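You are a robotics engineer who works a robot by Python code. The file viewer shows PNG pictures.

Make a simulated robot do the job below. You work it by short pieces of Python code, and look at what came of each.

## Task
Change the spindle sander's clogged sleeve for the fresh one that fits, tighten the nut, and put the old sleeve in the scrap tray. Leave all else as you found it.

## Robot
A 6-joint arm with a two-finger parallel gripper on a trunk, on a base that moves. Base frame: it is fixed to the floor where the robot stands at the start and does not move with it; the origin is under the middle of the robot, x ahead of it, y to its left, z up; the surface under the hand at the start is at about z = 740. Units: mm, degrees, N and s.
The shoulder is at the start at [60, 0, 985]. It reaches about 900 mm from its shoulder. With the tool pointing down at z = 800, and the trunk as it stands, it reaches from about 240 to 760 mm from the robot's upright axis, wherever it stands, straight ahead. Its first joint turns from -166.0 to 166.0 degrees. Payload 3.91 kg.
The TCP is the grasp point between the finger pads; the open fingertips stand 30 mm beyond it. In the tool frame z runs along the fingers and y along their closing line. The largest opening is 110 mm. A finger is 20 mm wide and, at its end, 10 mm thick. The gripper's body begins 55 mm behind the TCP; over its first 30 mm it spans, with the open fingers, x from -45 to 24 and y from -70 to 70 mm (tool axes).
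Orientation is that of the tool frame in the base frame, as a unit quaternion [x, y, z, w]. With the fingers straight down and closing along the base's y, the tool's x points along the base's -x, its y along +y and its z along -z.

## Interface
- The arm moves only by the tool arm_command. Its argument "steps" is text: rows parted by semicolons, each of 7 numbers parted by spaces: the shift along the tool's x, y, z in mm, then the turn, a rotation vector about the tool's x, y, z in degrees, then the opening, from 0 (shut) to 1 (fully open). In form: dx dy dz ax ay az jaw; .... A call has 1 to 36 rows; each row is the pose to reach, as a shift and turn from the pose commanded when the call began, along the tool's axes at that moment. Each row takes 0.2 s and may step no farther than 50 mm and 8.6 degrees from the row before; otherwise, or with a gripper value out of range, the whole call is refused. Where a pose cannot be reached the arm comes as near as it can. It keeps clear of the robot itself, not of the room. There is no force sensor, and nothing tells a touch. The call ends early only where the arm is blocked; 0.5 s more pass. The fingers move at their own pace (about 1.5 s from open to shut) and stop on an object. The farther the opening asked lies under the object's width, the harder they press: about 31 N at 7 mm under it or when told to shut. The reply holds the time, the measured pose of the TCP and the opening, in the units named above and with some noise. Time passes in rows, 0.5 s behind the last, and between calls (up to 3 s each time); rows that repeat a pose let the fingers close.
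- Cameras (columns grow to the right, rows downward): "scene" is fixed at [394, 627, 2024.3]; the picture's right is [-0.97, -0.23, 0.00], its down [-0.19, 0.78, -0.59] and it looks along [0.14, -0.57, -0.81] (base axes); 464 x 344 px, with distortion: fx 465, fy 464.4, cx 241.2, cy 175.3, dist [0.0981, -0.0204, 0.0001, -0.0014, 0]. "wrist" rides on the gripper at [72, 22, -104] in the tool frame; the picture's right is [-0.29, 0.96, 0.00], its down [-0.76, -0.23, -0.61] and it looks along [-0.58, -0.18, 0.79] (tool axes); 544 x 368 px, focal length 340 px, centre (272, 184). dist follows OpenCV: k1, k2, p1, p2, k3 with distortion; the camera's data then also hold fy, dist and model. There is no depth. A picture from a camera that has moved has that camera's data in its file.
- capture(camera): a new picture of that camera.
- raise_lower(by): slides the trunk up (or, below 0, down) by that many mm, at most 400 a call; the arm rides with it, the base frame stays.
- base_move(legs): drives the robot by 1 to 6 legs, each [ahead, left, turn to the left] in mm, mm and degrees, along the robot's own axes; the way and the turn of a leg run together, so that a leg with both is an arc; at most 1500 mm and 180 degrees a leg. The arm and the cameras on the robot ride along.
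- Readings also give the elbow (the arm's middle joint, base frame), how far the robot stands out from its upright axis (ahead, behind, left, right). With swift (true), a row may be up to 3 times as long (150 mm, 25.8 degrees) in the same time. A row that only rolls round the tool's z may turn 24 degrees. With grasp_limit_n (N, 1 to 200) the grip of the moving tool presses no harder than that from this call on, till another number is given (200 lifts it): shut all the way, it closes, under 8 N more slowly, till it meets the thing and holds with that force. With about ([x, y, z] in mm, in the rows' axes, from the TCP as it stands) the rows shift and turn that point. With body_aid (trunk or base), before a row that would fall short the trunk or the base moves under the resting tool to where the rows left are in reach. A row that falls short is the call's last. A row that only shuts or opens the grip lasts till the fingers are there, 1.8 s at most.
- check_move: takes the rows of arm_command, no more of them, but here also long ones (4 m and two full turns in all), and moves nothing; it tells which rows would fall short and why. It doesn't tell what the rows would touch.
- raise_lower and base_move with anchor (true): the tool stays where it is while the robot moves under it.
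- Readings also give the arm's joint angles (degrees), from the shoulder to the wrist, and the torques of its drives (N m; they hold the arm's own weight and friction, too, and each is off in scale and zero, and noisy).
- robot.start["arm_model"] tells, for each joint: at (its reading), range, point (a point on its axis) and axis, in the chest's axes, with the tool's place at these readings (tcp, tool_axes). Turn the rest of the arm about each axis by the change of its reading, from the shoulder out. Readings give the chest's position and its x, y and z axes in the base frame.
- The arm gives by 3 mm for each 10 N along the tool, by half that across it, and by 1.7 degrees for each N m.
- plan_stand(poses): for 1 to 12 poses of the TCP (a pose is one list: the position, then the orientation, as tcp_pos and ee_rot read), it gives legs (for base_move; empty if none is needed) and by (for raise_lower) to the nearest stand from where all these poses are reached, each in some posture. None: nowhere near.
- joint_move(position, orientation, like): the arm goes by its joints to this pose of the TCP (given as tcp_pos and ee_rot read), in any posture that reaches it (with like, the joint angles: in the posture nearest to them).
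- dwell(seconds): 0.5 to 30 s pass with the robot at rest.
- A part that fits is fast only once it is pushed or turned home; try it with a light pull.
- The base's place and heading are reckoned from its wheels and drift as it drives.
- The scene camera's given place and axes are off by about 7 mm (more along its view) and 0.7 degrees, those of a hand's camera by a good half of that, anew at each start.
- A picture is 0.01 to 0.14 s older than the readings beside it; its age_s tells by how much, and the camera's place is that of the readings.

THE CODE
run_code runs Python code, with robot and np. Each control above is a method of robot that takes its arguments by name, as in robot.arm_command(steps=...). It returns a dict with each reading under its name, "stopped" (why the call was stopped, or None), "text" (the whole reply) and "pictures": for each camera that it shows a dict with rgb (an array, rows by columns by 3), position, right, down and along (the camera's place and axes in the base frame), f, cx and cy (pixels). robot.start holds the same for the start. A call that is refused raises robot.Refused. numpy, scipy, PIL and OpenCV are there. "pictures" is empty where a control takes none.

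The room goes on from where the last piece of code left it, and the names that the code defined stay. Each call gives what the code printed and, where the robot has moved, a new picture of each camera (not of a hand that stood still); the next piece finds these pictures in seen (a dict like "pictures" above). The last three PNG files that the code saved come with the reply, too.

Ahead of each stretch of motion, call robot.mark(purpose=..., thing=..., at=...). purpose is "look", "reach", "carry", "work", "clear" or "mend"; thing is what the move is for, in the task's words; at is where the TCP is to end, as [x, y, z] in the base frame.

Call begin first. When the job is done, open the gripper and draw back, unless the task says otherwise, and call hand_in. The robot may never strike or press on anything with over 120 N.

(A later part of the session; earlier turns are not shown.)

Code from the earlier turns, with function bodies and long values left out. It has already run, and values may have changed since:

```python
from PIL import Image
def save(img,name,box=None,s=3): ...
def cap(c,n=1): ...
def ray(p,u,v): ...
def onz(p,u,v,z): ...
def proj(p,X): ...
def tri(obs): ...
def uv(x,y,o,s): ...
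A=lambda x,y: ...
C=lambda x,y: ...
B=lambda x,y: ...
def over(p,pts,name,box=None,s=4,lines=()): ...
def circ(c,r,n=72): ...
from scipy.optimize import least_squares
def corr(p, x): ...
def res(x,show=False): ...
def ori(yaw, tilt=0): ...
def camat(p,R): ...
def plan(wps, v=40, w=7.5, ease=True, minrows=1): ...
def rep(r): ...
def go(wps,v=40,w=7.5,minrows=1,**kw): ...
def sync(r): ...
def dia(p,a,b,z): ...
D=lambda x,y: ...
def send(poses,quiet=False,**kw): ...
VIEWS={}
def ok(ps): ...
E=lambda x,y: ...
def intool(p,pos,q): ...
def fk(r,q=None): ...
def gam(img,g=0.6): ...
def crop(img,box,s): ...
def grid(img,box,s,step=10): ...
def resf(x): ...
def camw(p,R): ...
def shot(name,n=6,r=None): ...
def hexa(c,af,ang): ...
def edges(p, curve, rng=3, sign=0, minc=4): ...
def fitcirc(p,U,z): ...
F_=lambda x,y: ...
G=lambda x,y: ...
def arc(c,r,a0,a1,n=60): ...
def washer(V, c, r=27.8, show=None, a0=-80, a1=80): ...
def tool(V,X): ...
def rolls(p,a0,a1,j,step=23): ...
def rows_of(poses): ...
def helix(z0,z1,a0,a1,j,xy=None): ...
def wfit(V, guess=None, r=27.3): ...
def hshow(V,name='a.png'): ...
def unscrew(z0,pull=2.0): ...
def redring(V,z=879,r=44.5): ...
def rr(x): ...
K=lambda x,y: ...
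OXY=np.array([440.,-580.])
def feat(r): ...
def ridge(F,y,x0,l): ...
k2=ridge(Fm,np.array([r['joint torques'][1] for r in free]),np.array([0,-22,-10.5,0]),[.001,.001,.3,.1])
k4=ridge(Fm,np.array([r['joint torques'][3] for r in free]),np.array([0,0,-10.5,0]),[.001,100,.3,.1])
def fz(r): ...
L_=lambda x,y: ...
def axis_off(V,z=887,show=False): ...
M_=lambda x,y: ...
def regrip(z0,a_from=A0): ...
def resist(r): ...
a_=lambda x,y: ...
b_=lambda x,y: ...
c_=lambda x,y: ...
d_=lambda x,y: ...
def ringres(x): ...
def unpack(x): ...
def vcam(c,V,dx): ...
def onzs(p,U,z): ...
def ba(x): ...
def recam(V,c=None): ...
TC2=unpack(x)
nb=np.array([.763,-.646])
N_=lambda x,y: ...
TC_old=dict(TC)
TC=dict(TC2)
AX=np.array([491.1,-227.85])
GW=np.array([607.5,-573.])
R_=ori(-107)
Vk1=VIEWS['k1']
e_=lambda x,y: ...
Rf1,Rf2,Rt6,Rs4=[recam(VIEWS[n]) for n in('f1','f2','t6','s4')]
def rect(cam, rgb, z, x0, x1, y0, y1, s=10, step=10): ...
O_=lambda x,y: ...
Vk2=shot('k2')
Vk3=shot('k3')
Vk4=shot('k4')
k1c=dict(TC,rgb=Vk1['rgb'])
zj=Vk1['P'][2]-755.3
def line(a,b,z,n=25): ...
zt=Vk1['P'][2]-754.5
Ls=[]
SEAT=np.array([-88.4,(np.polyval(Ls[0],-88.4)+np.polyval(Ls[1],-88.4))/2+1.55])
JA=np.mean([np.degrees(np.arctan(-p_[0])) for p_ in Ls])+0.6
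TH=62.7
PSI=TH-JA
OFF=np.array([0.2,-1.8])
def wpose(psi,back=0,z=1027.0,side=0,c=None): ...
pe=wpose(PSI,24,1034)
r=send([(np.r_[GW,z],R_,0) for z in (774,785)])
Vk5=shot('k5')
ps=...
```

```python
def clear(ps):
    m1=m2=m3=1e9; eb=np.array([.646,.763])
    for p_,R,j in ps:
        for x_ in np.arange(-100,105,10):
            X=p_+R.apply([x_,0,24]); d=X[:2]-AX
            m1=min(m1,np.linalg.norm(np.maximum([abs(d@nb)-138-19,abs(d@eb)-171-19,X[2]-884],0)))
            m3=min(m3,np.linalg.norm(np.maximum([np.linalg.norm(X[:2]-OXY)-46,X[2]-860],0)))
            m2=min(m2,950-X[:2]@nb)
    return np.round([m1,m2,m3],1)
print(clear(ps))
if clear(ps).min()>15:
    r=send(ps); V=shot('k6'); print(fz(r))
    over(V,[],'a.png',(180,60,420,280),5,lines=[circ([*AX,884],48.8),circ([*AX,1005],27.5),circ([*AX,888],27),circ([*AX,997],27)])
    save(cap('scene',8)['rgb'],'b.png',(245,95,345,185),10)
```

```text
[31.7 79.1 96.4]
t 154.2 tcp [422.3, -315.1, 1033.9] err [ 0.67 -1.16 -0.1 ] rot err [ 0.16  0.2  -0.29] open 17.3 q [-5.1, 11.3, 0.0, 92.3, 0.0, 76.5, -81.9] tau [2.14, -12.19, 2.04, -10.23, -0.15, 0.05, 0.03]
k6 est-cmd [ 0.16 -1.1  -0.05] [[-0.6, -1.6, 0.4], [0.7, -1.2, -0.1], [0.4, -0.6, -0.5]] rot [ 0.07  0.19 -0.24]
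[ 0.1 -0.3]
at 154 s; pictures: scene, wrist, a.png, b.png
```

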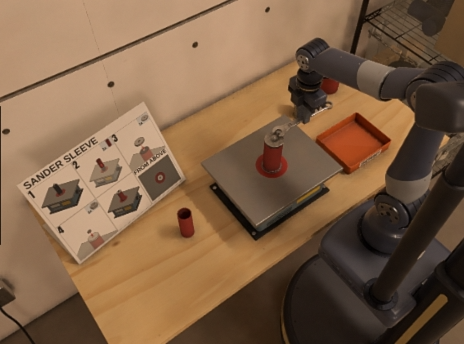

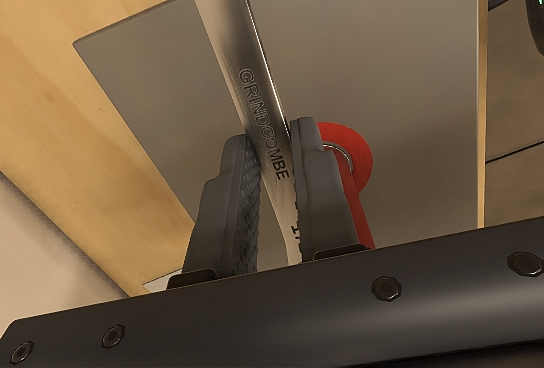

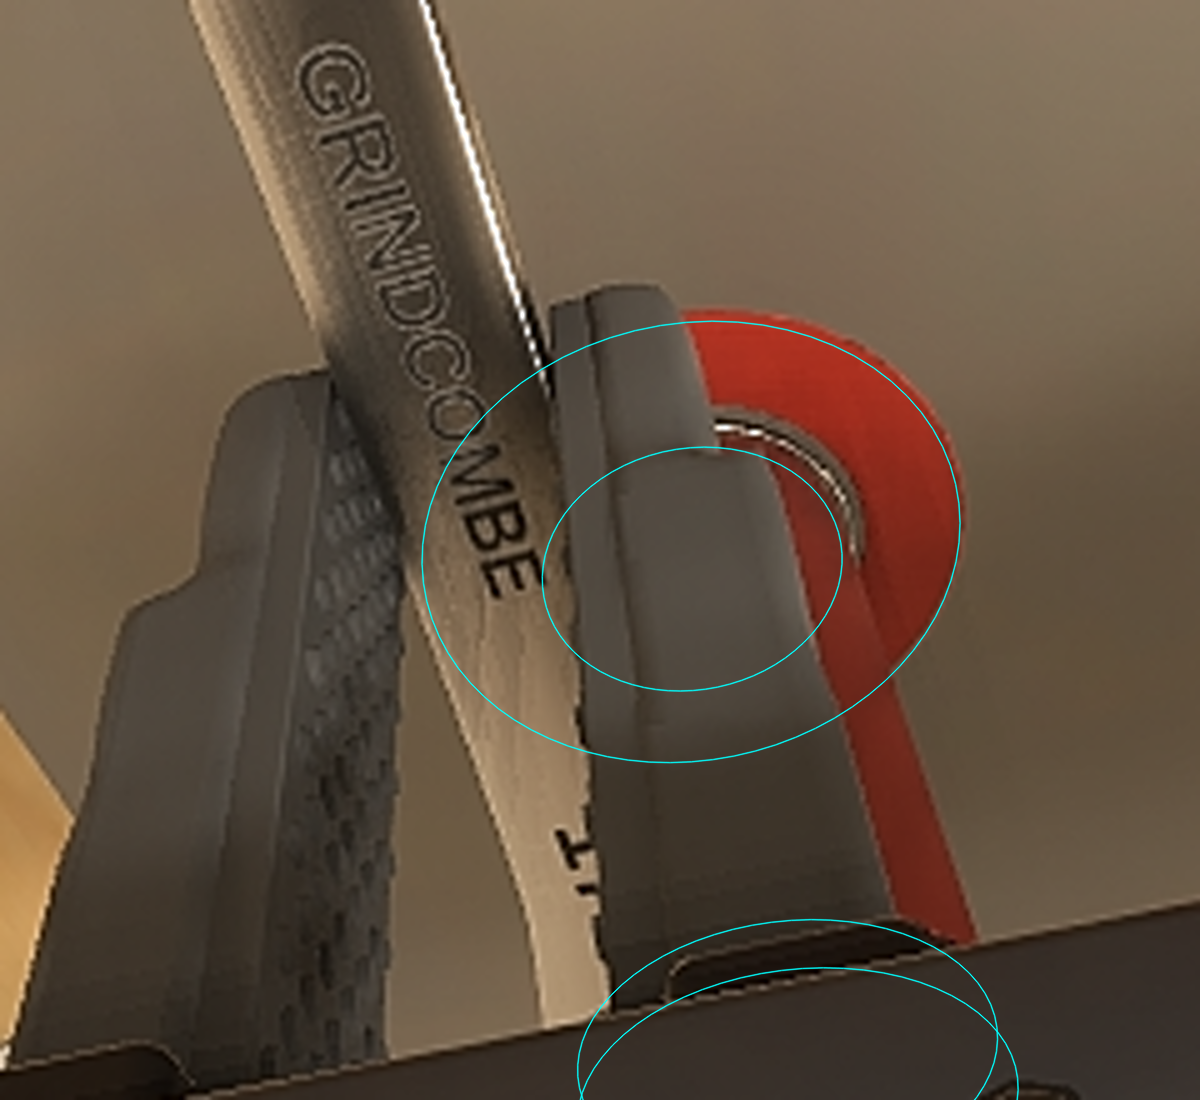

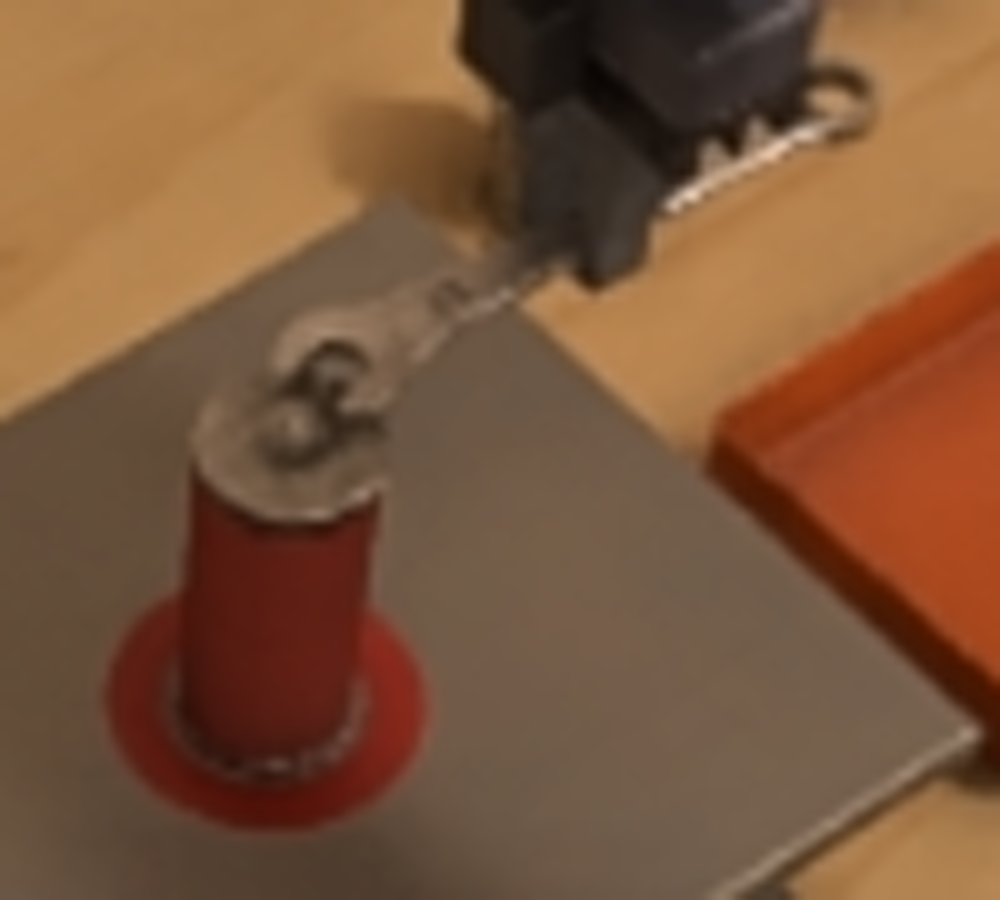

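```python
def jawoff(V,cam=None,z=884,rad=48.8):
    Vc=recam(V,cam); U=redring(Vc,z,rad); X=onzs(Vc,U,z)[:,:2]
    s=least_squares(lambda c:np.linalg.norm(X-c,axis=1)-rad,AX,loss='soft_l1',f_scale=.2)
    t=tool(V,[*s.x,V['P'][2]-18])[:2]-SEAT; dj=np.array([-np.cos(np.radians(JA)),np.sin(np.radians(JA))]); nj=np.array([dj[1],-dj[0]])
    return dict(n=len(U),axis=s.x.round(2),ahead=round(t@dj,2),left=round(t@nj,2))
V=VIEWS['k6']
print(jawoff(V,TC2),jawoff(V,TC_old,887,48.3))
t=tool(V,[*AX,1016])[:2]-SEAT; dj=np.array([-np.cos(np.radians(JA)),np.sin(np.radians(JA))]); nj=np.array([dj[1],-dj[0]]); print('by readings',t@dj,t@nj, V['R'].apply([*nj,0]))
def sil(V,cam):
    # distance of the spindle axis from the sleeve's silhouette ray, seen from above
    Vc=recam(V,cam); d=AX-Vc['position'][:2]; az=np.arctan2(d[1],d[0])+np.arcsin(27/np.linalg.norm(d)); nrm=np.array([-np.sin(az),np.cos(az)])
    U=edges(Vc,np.c_[np.tile(AX+27*nrm,(12,1)),np.linspace(925,972,12)],rng=3,minc=10)
    return [round(float(np.cross(np.r_[ray(Vc,*u)[:2]/np.linalg.norm(ray(Vc,*u)[:2]),0],np.r_[d,0])[2]),2) for u in U]
print(sil(V,TC2),sil(V,TC_old))
def load(r):
    P_,R,ax,pt=fk(r); t=np.array(r['joint torques']); base=np.array([1.7,feat(r)@k2,0,feat(r)@k4,-.14,.09,.06]); sg=np.array([.5,.8,1,.6,.06,.08,.04]); idx=[0,1,3,4,5,6]
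    S_=P_+R.apply([*SEAT,18]); J=np.array([np.r_[np.cross(ax[i],S_-pt[i])/1000,ax[i][2]] for i in idx])
    x=np.linalg.lstsq(J/sg[idx,None],-(t-base)[idx]/sg[idx],rcond=None)[0]
    f=R.inv().apply(x[:3]); return dict(along=round(f[:2]@dj,1),left=round(f[:2]@nj,1),up=round(x[2],1),torque=round(x[3],2))
print(load(V['r']))
```

```text
{'n': 62, 'axis': array([ 489.34, -228.72]), 'ahead': np.float64(21.91), 'left': np.float64(1.2)} {'n': 63, 'axis': array([ 489.09, -229.89]), 'ahead': np.float64(20.76), 'left': np.float64(0.87)}
by readings 23.49631698292713 0.03466257278815158 [-0.89  0.46  0.  ]
[-27.85, -27.76, -27.68, -28.04, -28.1, -27.94, -27.71, -28.05, -27.97, -27.68, -28.07] [-27.46, -27.38, -27.3, -27.22, -27.37, -27.65, -27.5, -27.28, -27.69, -27.48, -27.74]
{'along': np.float64(0.3), 'left': np.float64(0.1), 'up': np.float64(-0.5), 'torque': np.float64(-0.04)}
at 154 s; pictures: none, as the robot has not moved
```

```python
robot.mark(purpose='work',thing='nut',at=wpose(PSI,0)[0].round(1).tolist())
SD=0.8
ps=[wpose(PSI,24,1031,SD*.6),wpose(PSI,24,1028.3,SD),wpose(PSI,23.5,1027.2,SD),wpose(PSI,21,1027.2,SD),wpose(PSI,18,1027.2,SD),wpose(PSI,15,1027.2,SD)]
r=send(ps); V=shot('k7'); print(load(r),jawoff(V))
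save(cap('scene',8)['rgb'],'b.png',(255,110,315,160),16)
Image.fromarray(np.vstack([rect(TC,gam(V_['rgb']),15.7,55,-75,-20,20,10) for V_ in (VIEWS['k6'],V)])).save('a.png')
```

```text
t 155.8 tcp [426.2, -306.8, 1027.7] err [ 1.15 -1.23  0.5 ] rot err [ 0.16  0.2  -0.29] open 17.2 q [-6.5, 11.4, 0.0, 93.5, 0.0, 75.3, -80.4] tau [1.32, -12.87, 2.08, -10.31, -0.21, 0.1, 0.11]
k7 est-cmd [ 0.31 -1.51 -0.04] [[-0.4, -3.0, 0.4], [1.1, -1.2, 0.5], [0.1, -0.4, -1.0]] rot [ 0.11  0.18 -0.31]
{'along': np.float64(0.5), 'left': np.float64(-0.1), 'up': np.float64(-0.6), 'torque': np.float64(0.04)} {'n': 62, 'axis': array([ 489.97, -228.96]), 'ahead': np.float64(13.3), 'left': np.float64(0.13)}
at 156 s; pictures: scene, wrist, b.png, a.png
```

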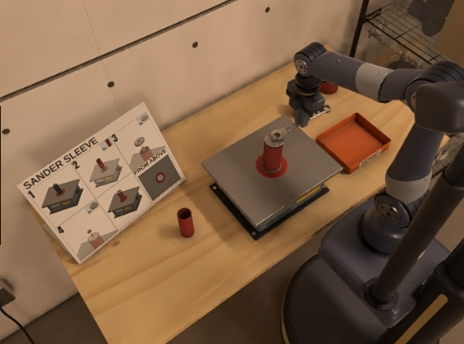

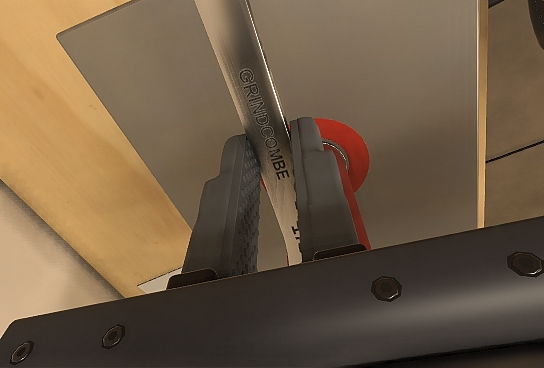

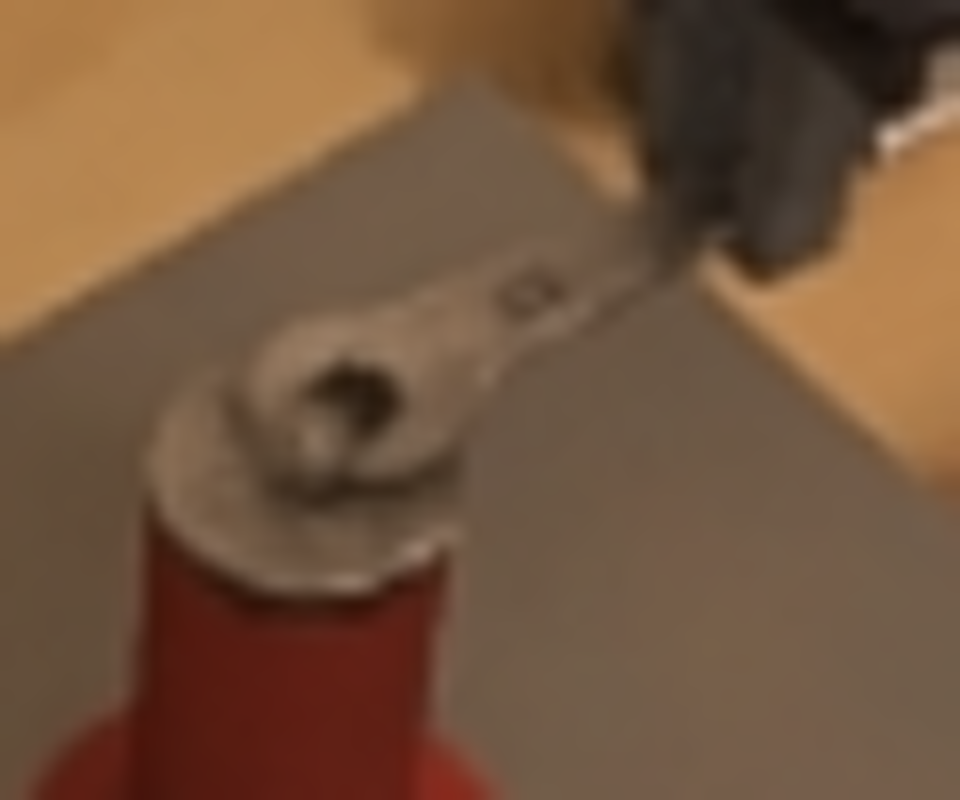

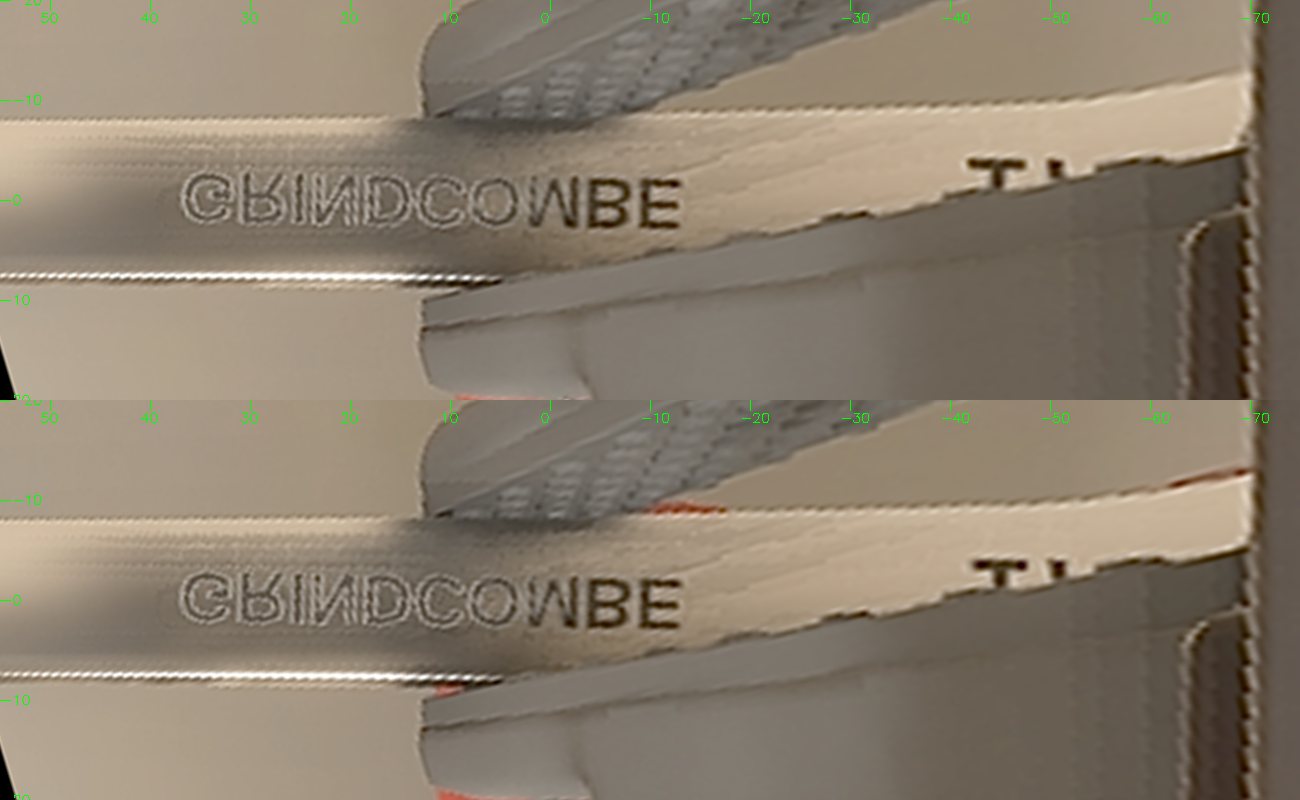

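```python
ps=[wpose(PSI,b,1027.4,SD) for b in (11.5,8,5,2.5,1.0)]
r=send(ps); V=shot('k8'); print(load(r),jawoff(V))
save(cap('scene',8)['rgb'],'b.png',(255,110,315,160),16)
Image.fromarray(np.vstack([rect(TC,gam(V_['rgb']),15.7,55,-75,-25,35,10) for V_ in (VIEWS['k7'],V)])).save('a.png')
```

```text
t 157.0 tcp [431.5, -295.3, 1028.3] err [ 0.03 -2.17  0.9 ] rot err [ 0.06  0.15 -0.29] open 17.2 q [-8.5, 11.2, 0.0, 93.6, 0.0, 75.3, -78.4] tau [1.13, -12.85, 2.14, -10.24, 0.06, 0.06, 0.07]
k8 est-cmd [-0.09 -3.07  0.34] [[-0.2, -5.1, 0.6], [0.0, -2.2, 0.9], [-0.1, -1.9, -0.5]] rot [ 0.    0.19 -0.31]
{'along': np.float64(-0.7), 'left': np.float64(0.1), 'up': np.float64(-0.7), 'torque': np.float64(0.01)} {'n': 71, 'axis': array([ 490.5 , -229.01]), 'ahead': np.float64(1.1), 'left': np.float64(-0.05)}
at 157 s; pictures: scene, wrist, b.png, a.png
```

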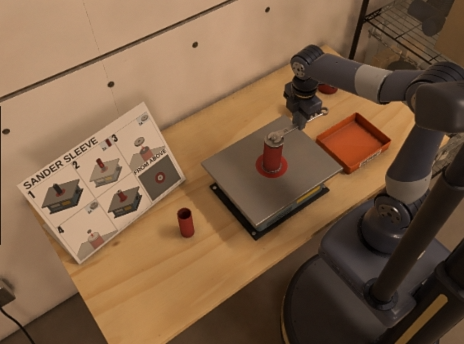

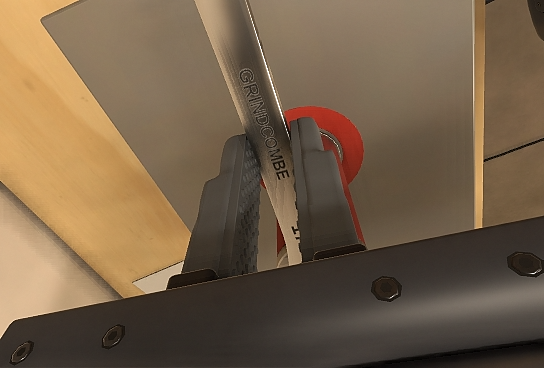

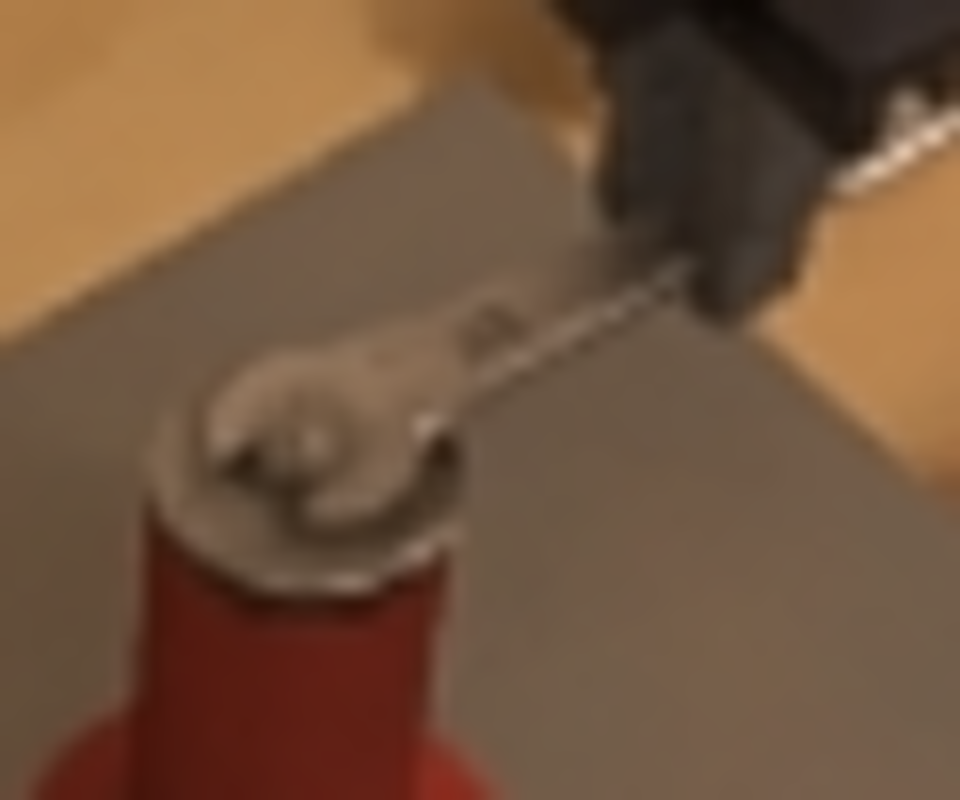

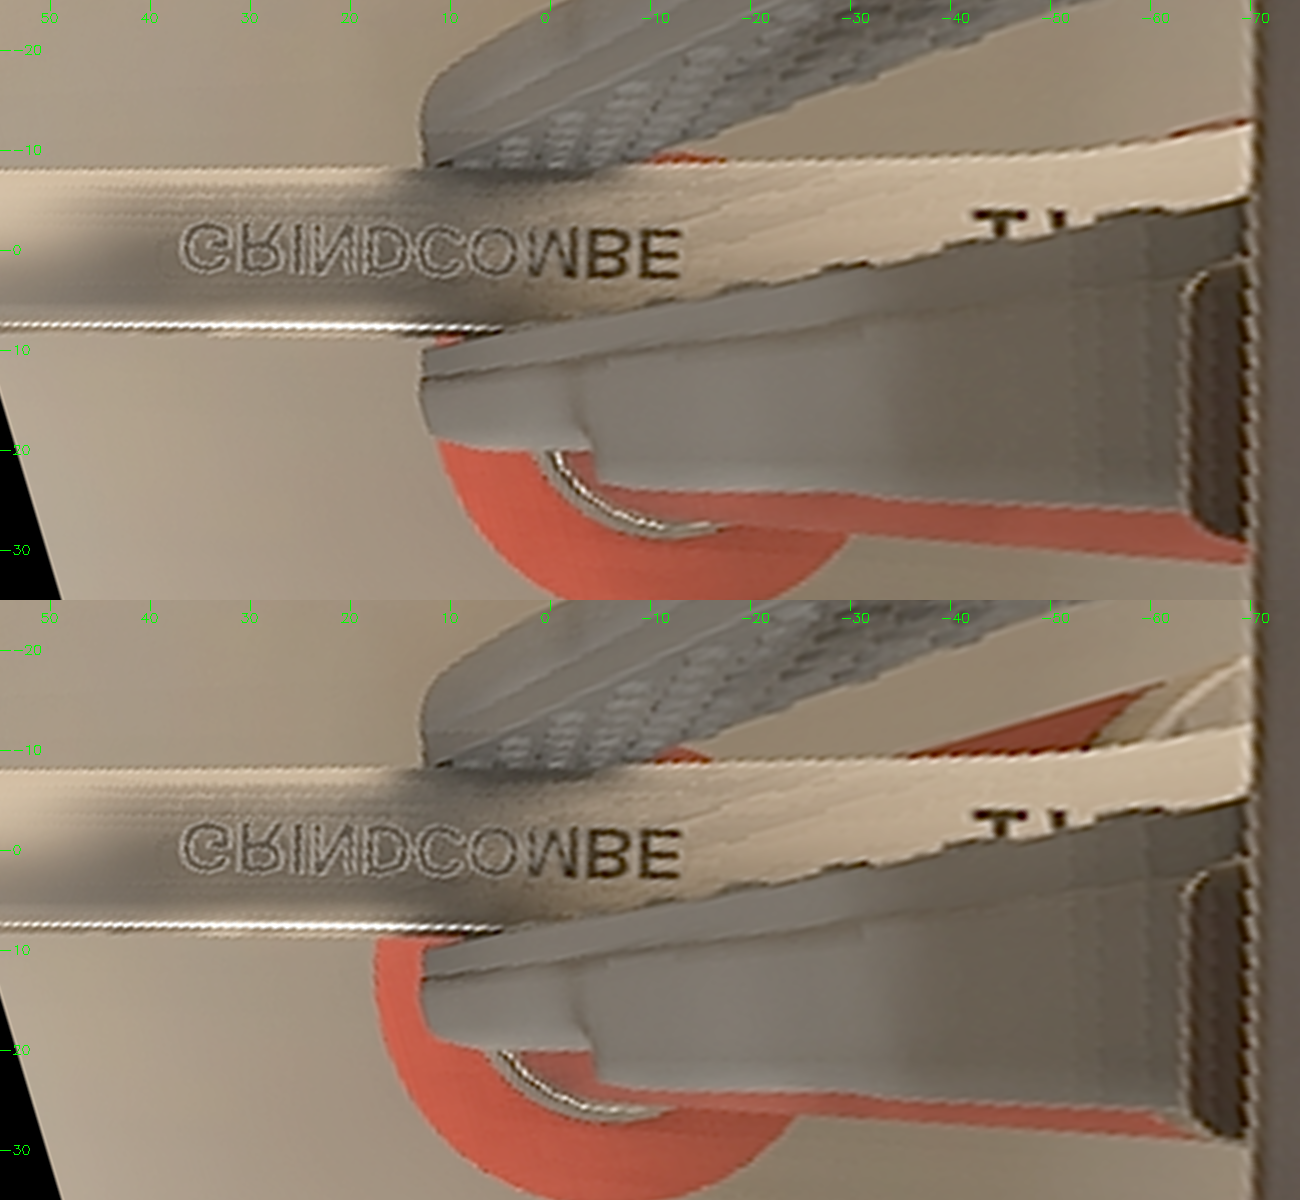

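```python
psi=PSI
def swing(d,step=5,back=0.0,z=1027.3):
    global psi
    n=int(np.ceil(abs(d)/step)); ps=[wpose(psi-d*(i+1)/n,back,z,.6) for i in range(n)]
    if not ok(ps): return None
    r=send(ps); psi-=d; print('turned',round(PSI-psi,1),{k:float(v) for k,v in load(r).items()}); return r
def wshow(V):
    save(cap('scene',8)['rgb'],'b.png',(245,105,325,175),11)
    Image.fromarray(np.vstack([rect(TC,gam(V_['rgb']),15.7,55,-75,-25,35,8) for V_ in (VIEWS['k8'],V)])).save('a.png')
r=swing(15,3.75); V=shot('k9'); print(jawoff(V)); wshow(V)
```

```text
t 158.2 tcp [416.2, -278.7, 1026.8] err [-0.76 -3.84 -0.5 ] rot err [-0.22 -0.06  0.35] open 17.3 q [-9.9, 7.7, 0.0, 97.4, -0.3, 74.6, -62.7] tau [-0.31, -12.31, 2.28, -9.3, 1.25, 0.8, 0.28]
turned 15.0 {'along': -4.7, 'left': -4.6, 'up': -2.1, 'torque': 0.71}
k9 est-cmd [-0.25 -4.45  0.57] [[-0.4, -5.3, 1.7], [-0.8, -3.8, -0.5], [0.4, -4.2, 0.5]] rot [-0.33 -0.    0.4 ]
{'n': 74, 'axis': array([ 490.03, -227.86]), 'ahead': np.float64(1.47), 'left': np.float64(1.09)}
at 158 s; pictures: scene, wrist, b.png, a.png
```

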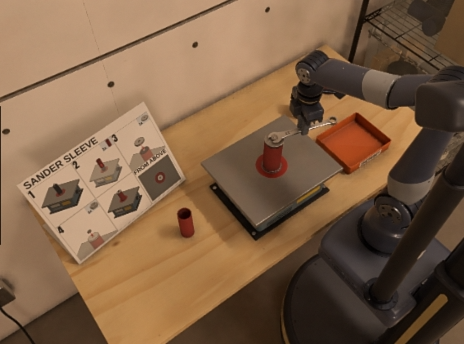

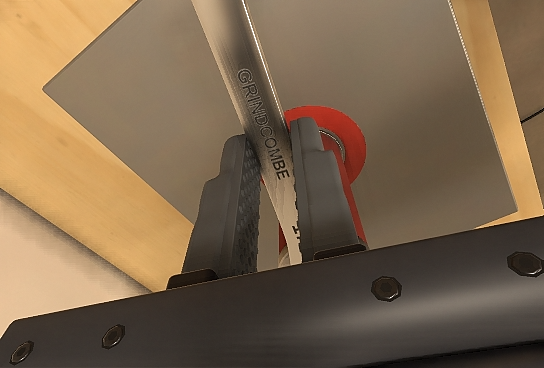

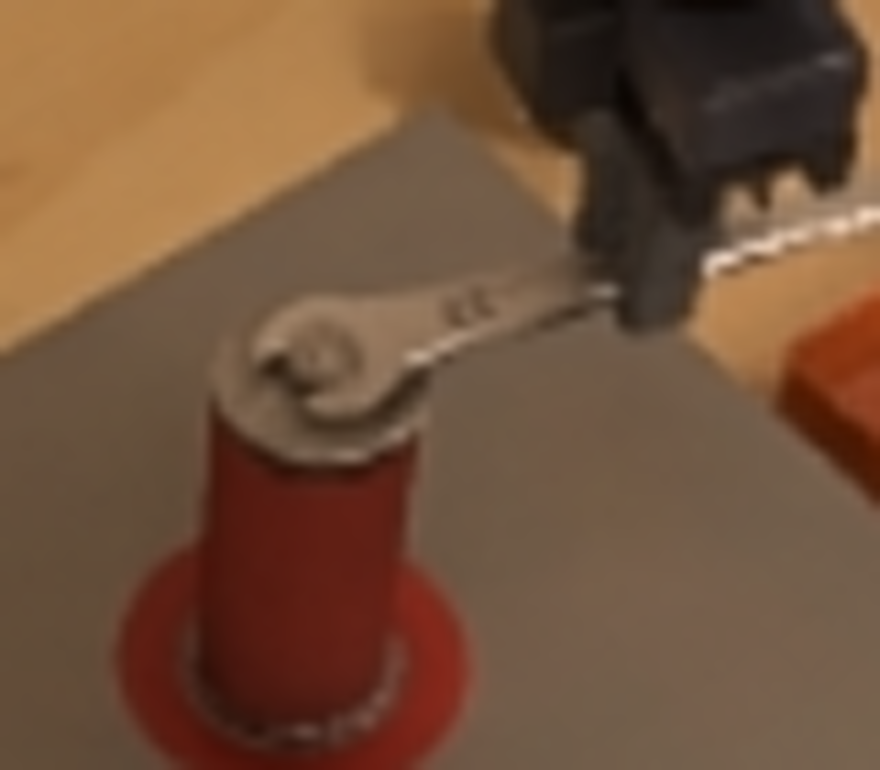

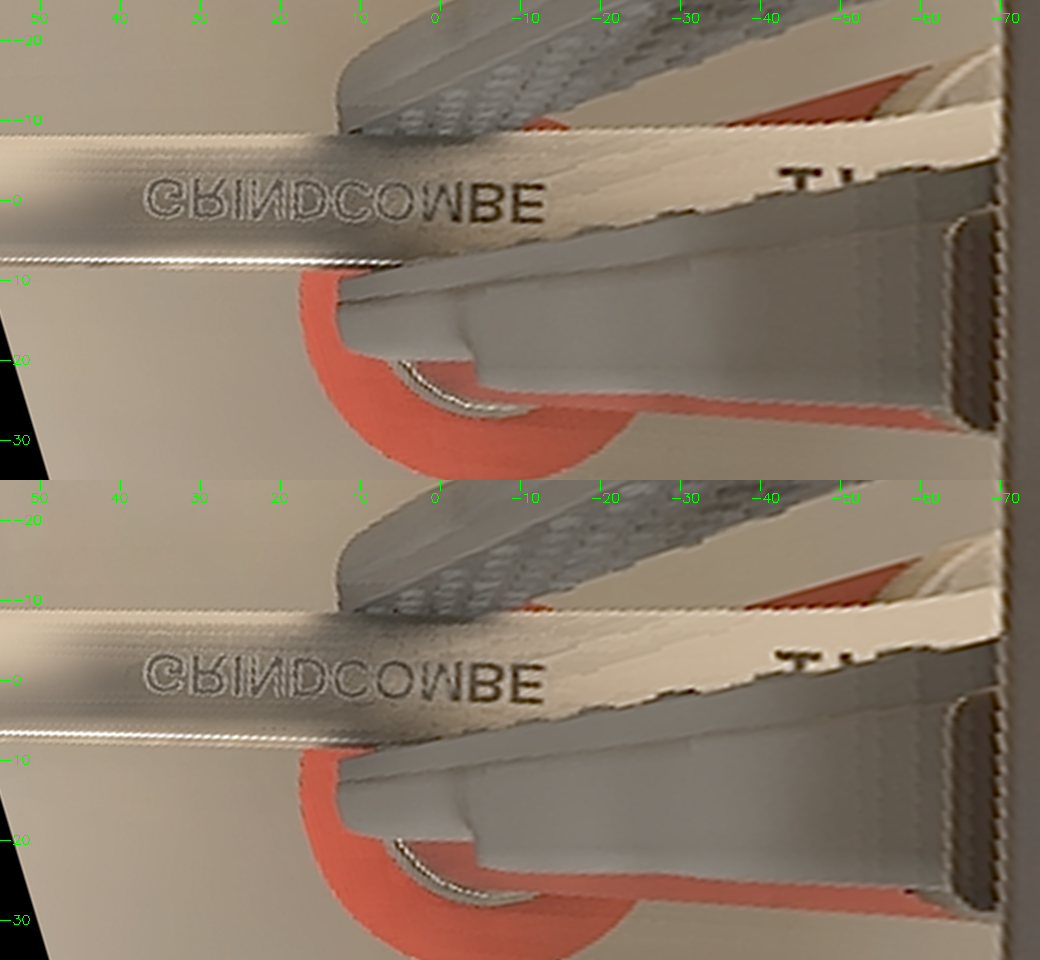

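```python
r=swing(15,3.75); V=shot('k10'); print(jawoff(V))
if load(r)['torque']<1.3:
    r=swing(15,3.75); V=shot('k11'); print(jawoff(V))
wshow(V)
```

```text
t 159.4 tcp [406.4, -259.4, 1027.5] err [-0.44 -5.34  0.2 ] rot err [-0.79 -0.12  0.91] open 17.2 q [-12.2, 4.8, 0.0, 100.5, -0.6, 74.3, -45.7] tau [-2.76, -10.28, 2.12, -8.15, 2.02, 0.65, 0.45]
turned 30.0 {'along': -8.2, 'left': -6.7, 'up': 2.1, 'torque': 1.12}
k10 est-cmd [-0.38 -6.17  0.39] [[-0.8, -7.5, 0.9], [-0.4, -5.3, 0.2], [0.1, -5.6, 0.1]] rot [-0.72 -0.05  0.87]
{'n': 79, 'axis': array([ 489.96, -228.43]), 'ahead': np.float64(1.39), 'left': np.float64(1.76)}
t 160.5 tcp [401.6, -238.8, 1028.2] err [-0.86 -7.45  0.9 ] rot err [-0.58  0.22  1.17] open 17.4 q [-15.4, 2.7, 0.0, 102.5, -0.7, 74.7, -27.7] tau [-3.36, -10.19, 2.09, -9.2, 2.6, 0.67, 0.67]
turned 45.0 {'along': -6.2, 'left': -10.7, 'up': -1.0, 'torque': 1.64}
k11 est-cmd [-1.08 -7.39  0.65] [[-2.0, -7.7, 0.8], [-0.9, -7.5, 0.9], [-0.4, -7.0, 0.3]] rot [-0.61  0.24  1.13]
{'n': 77, 'axis': array([ 490.11, -227.99]), 'ahead': np.float64(1.72), 'left': np.float64(2.94)}
at 161 s; pictures: scene, wrist, b.png, a.png
```

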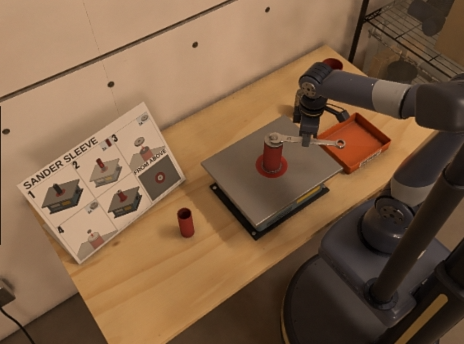

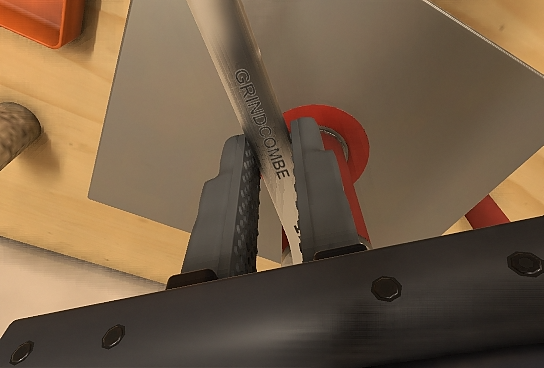

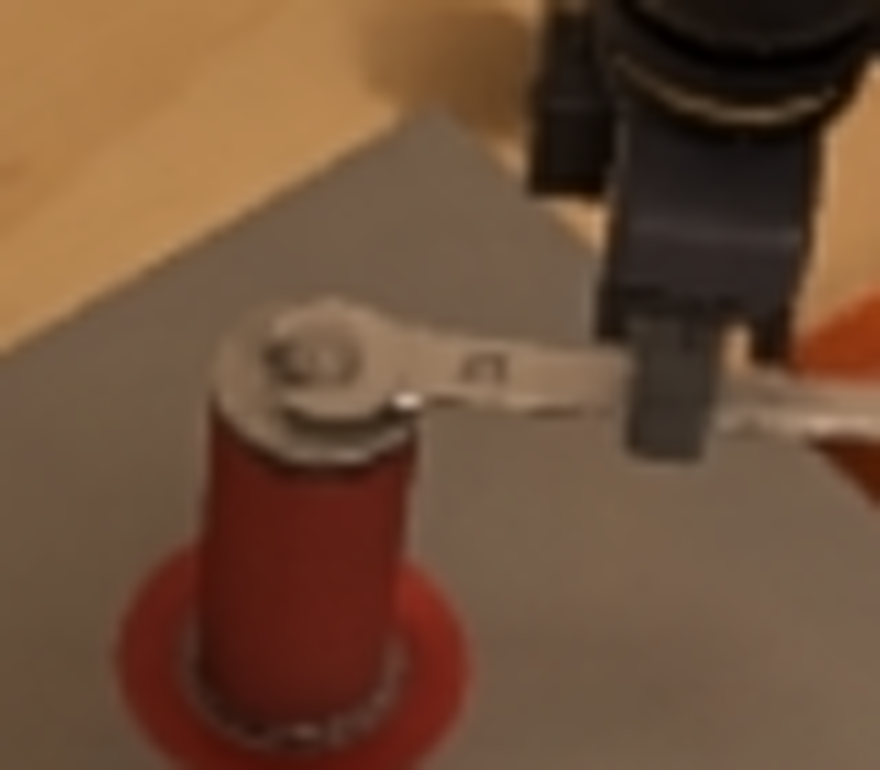

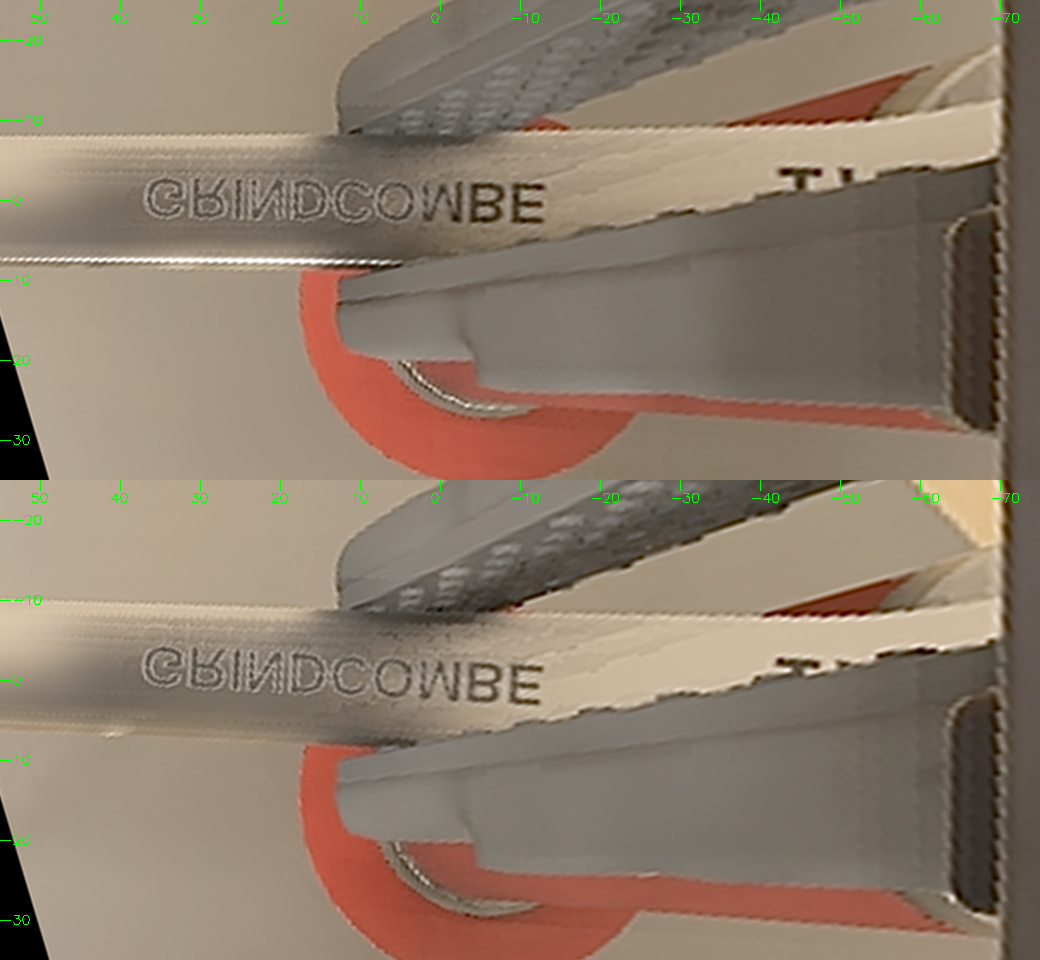

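```python
side=0.6
def swing(d,s1,n=3,back=0.0,z=1027.3):
    global psi,side
    ps=[wpose(psi-d*(i+1)/n,back,z,side+(s1-side)*(i+1)/n) for i in range(n)]
    if not ok(ps): return None
    r=send(ps); psi-=d; side=s1; print('turned',round(PSI-psi,1),{k:float(v) for k,v in load(r).items()}); return r
r=swing(10,3.5); V=shot('k12'); print(jawoff(V))
if load(r)['torque']<2.5:
    r=swing(10,5.0); V=shot('k13'); print(jawoff(V))
wshow(V)
```

```text
t 161.5 tcp [401.4, -221.3, 1028.2] err [-1.09 -8.26  0.9 ] rot err [-1.02  0.19  0.86] open 17.4 q [-18.7, 1.5, 0.0, 103.6, -1.1, 74.7, -14.0] tau [-4.94, -9.36, 2.1, -8.75, 3.28, 0.83, 0.55]
turned 55.0 {'along': -4.7, 'left': -15.2, 'up': -0.5, 'torque': 1.87}
k12 est-cmd [-1.53 -9.26  0.61] [[-2.1, -10.8, 0.3], [-1.1, -8.3, 0.9], [-1.4, -8.7, 0.7]] rot [-0.98  0.25  0.79]
{'n': 79, 'axis': array([ 490.22, -228.11]), 'ahead': np.float64(1.67), 'left': np.float64(2.6)}
t 162.5 tcp [402.9, -206.0, 1026.9] err [-3.26 -9.62 -0.4 ] rot err [-1.3   0.56  1.06] open 17.4 q [-22.0, 1.1, 0.0, 104.0, -1.5, 75.0, -0.9] tau [-6.07, -7.7, 2.01, -11.35, 3.97, 0.03, 0.49]
turned 65.0 {'along': -5.3, 'left': -18.0, 'up': -1.5, 'torque': 2.07}
k13 est-cmd [ -3.33 -10.24   0.68] [[-3.4, -11.5, 1.8], [-3.3, -9.6, -0.4], [-3.3, -9.6, 0.7]] rot [-1.29  0.56  1.03]
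{'n': 77, 'axis': array([ 489.65, -227.67]), 'ahead': np.float64(1.57), 'left': np.float64(2.52)}
at 163 s; pictures: scene, wrist, b.png, a.png
```

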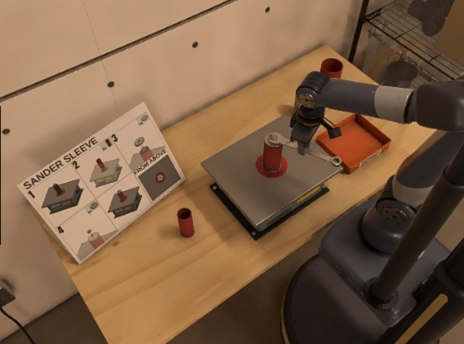

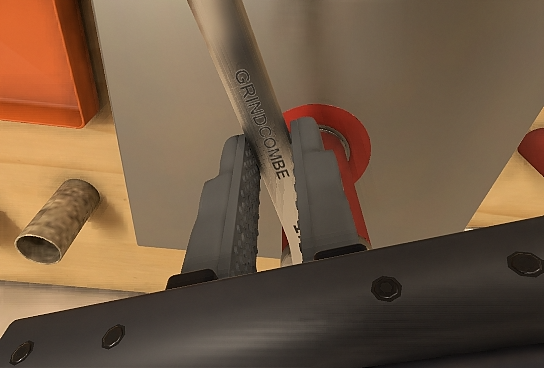

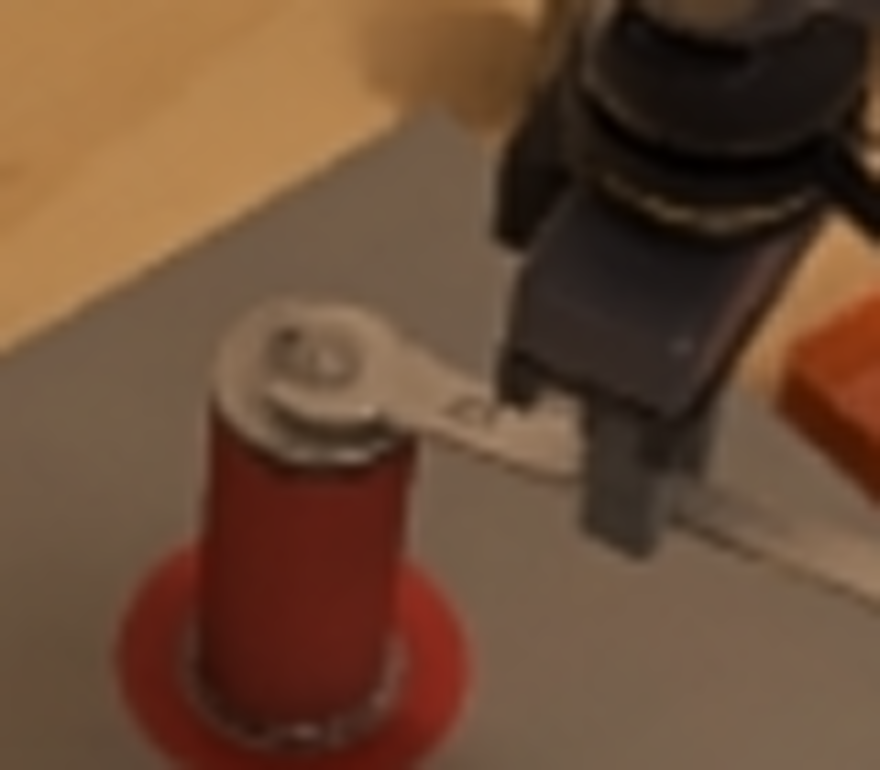

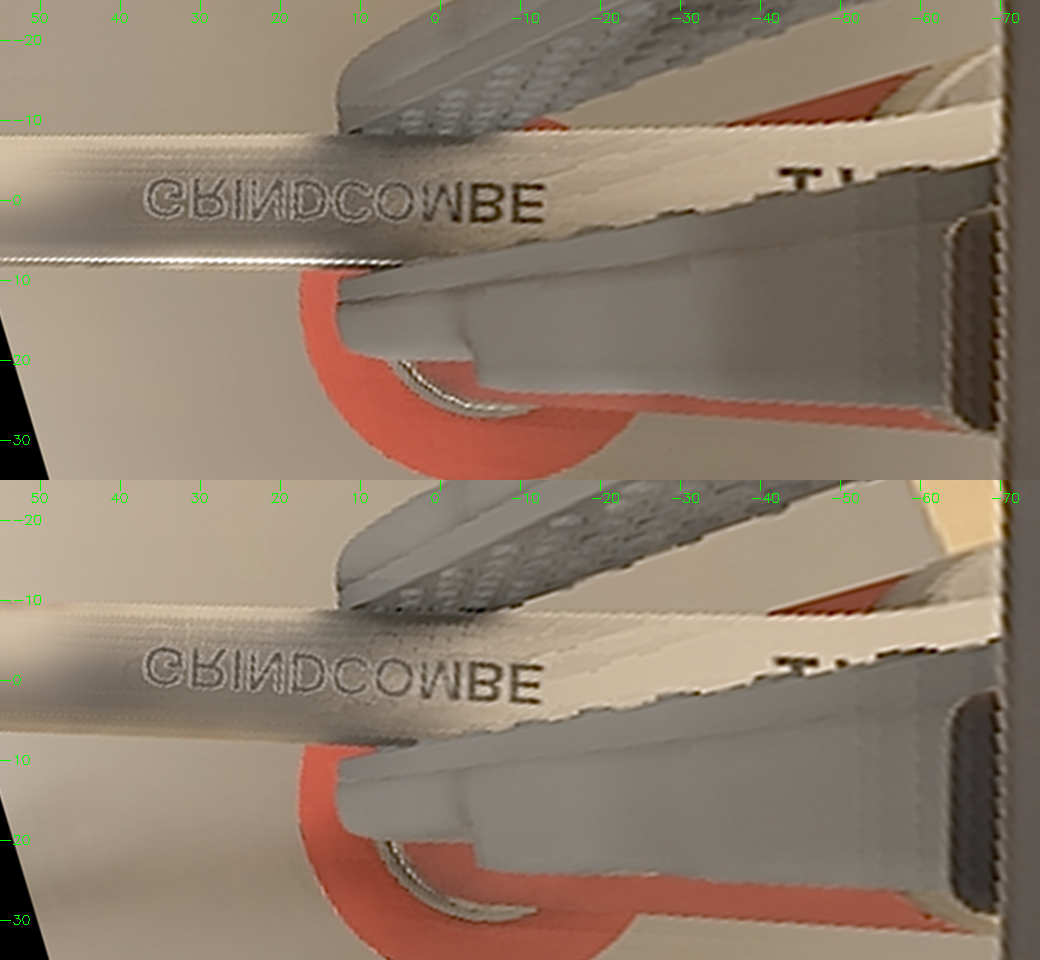

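```python
r=swing(12,6.5); V=shot('k14'); print(jawoff(V)); T1=load(r)['torque']
if 2.15<T1<2.8:
    r=swing(12,8.0); V=shot('k15'); print(jawoff(V))
wshow(V)
```

```text
t 163.5 tcp [409.9, -187.7, 1028.7] err [-4.65 -9.74  1.4 ] rot err [-1.57  0.78  1.01] open 17.4 q [-26.0, 1.4, 0.0, 103.7, -1.8, 75.1, 15.2] tau [-6.52, -7.61, 2.12, -12.73, 4.7, -0.59, 0.48]
turned 77.0 {'along': -2.5, 'left': -22.4, 'up': -2.7, 'torque': 2.38}
k14 est-cmd [ -5.02 -10.53   0.69] [[-5.8, -11.8, -0.1], [-4.6, -9.7, 1.4], [-4.6, -10.0, 0.8]] rot [-1.5   0.73  1.06]
{'n': 76, 'axis': array([ 490.1 , -227.36]), 'ahead': np.float64(1.58), 'left': np.float64(2.38)}
t 164.5 tcp [420.5, -171.5, 1027.4] err [-6.38 -9.71  0.1 ] rot err [-1.46  1.3   0.97] open 17.4 q [-29.4, 2.9, 0.0, 102.4, -1.8, 75.7, 30.8] tau [-7.35, -8.42, 2.17, -15.95, 4.87, -2.01, 0.58]
turned 89.0 {'along': -1.2, 'left': -25.0, 'up': -5.8, 'torque': 2.68}
k15 est-cmd [ -6.91 -10.28  -0.06] [[-7.4, -10.9, -0.6], [-6.4, -9.7, 0.1], [-7.0, -10.3, 0.3]] rot [-1.38  1.32  0.89]
{'n': 82, 'axis': array([ 490.16, -226.72]), 'ahead': np.float64(1.17), 'left': np.float64(2.56)}
at 164 s; pictures: scene, wrist, b.png, a.png
```

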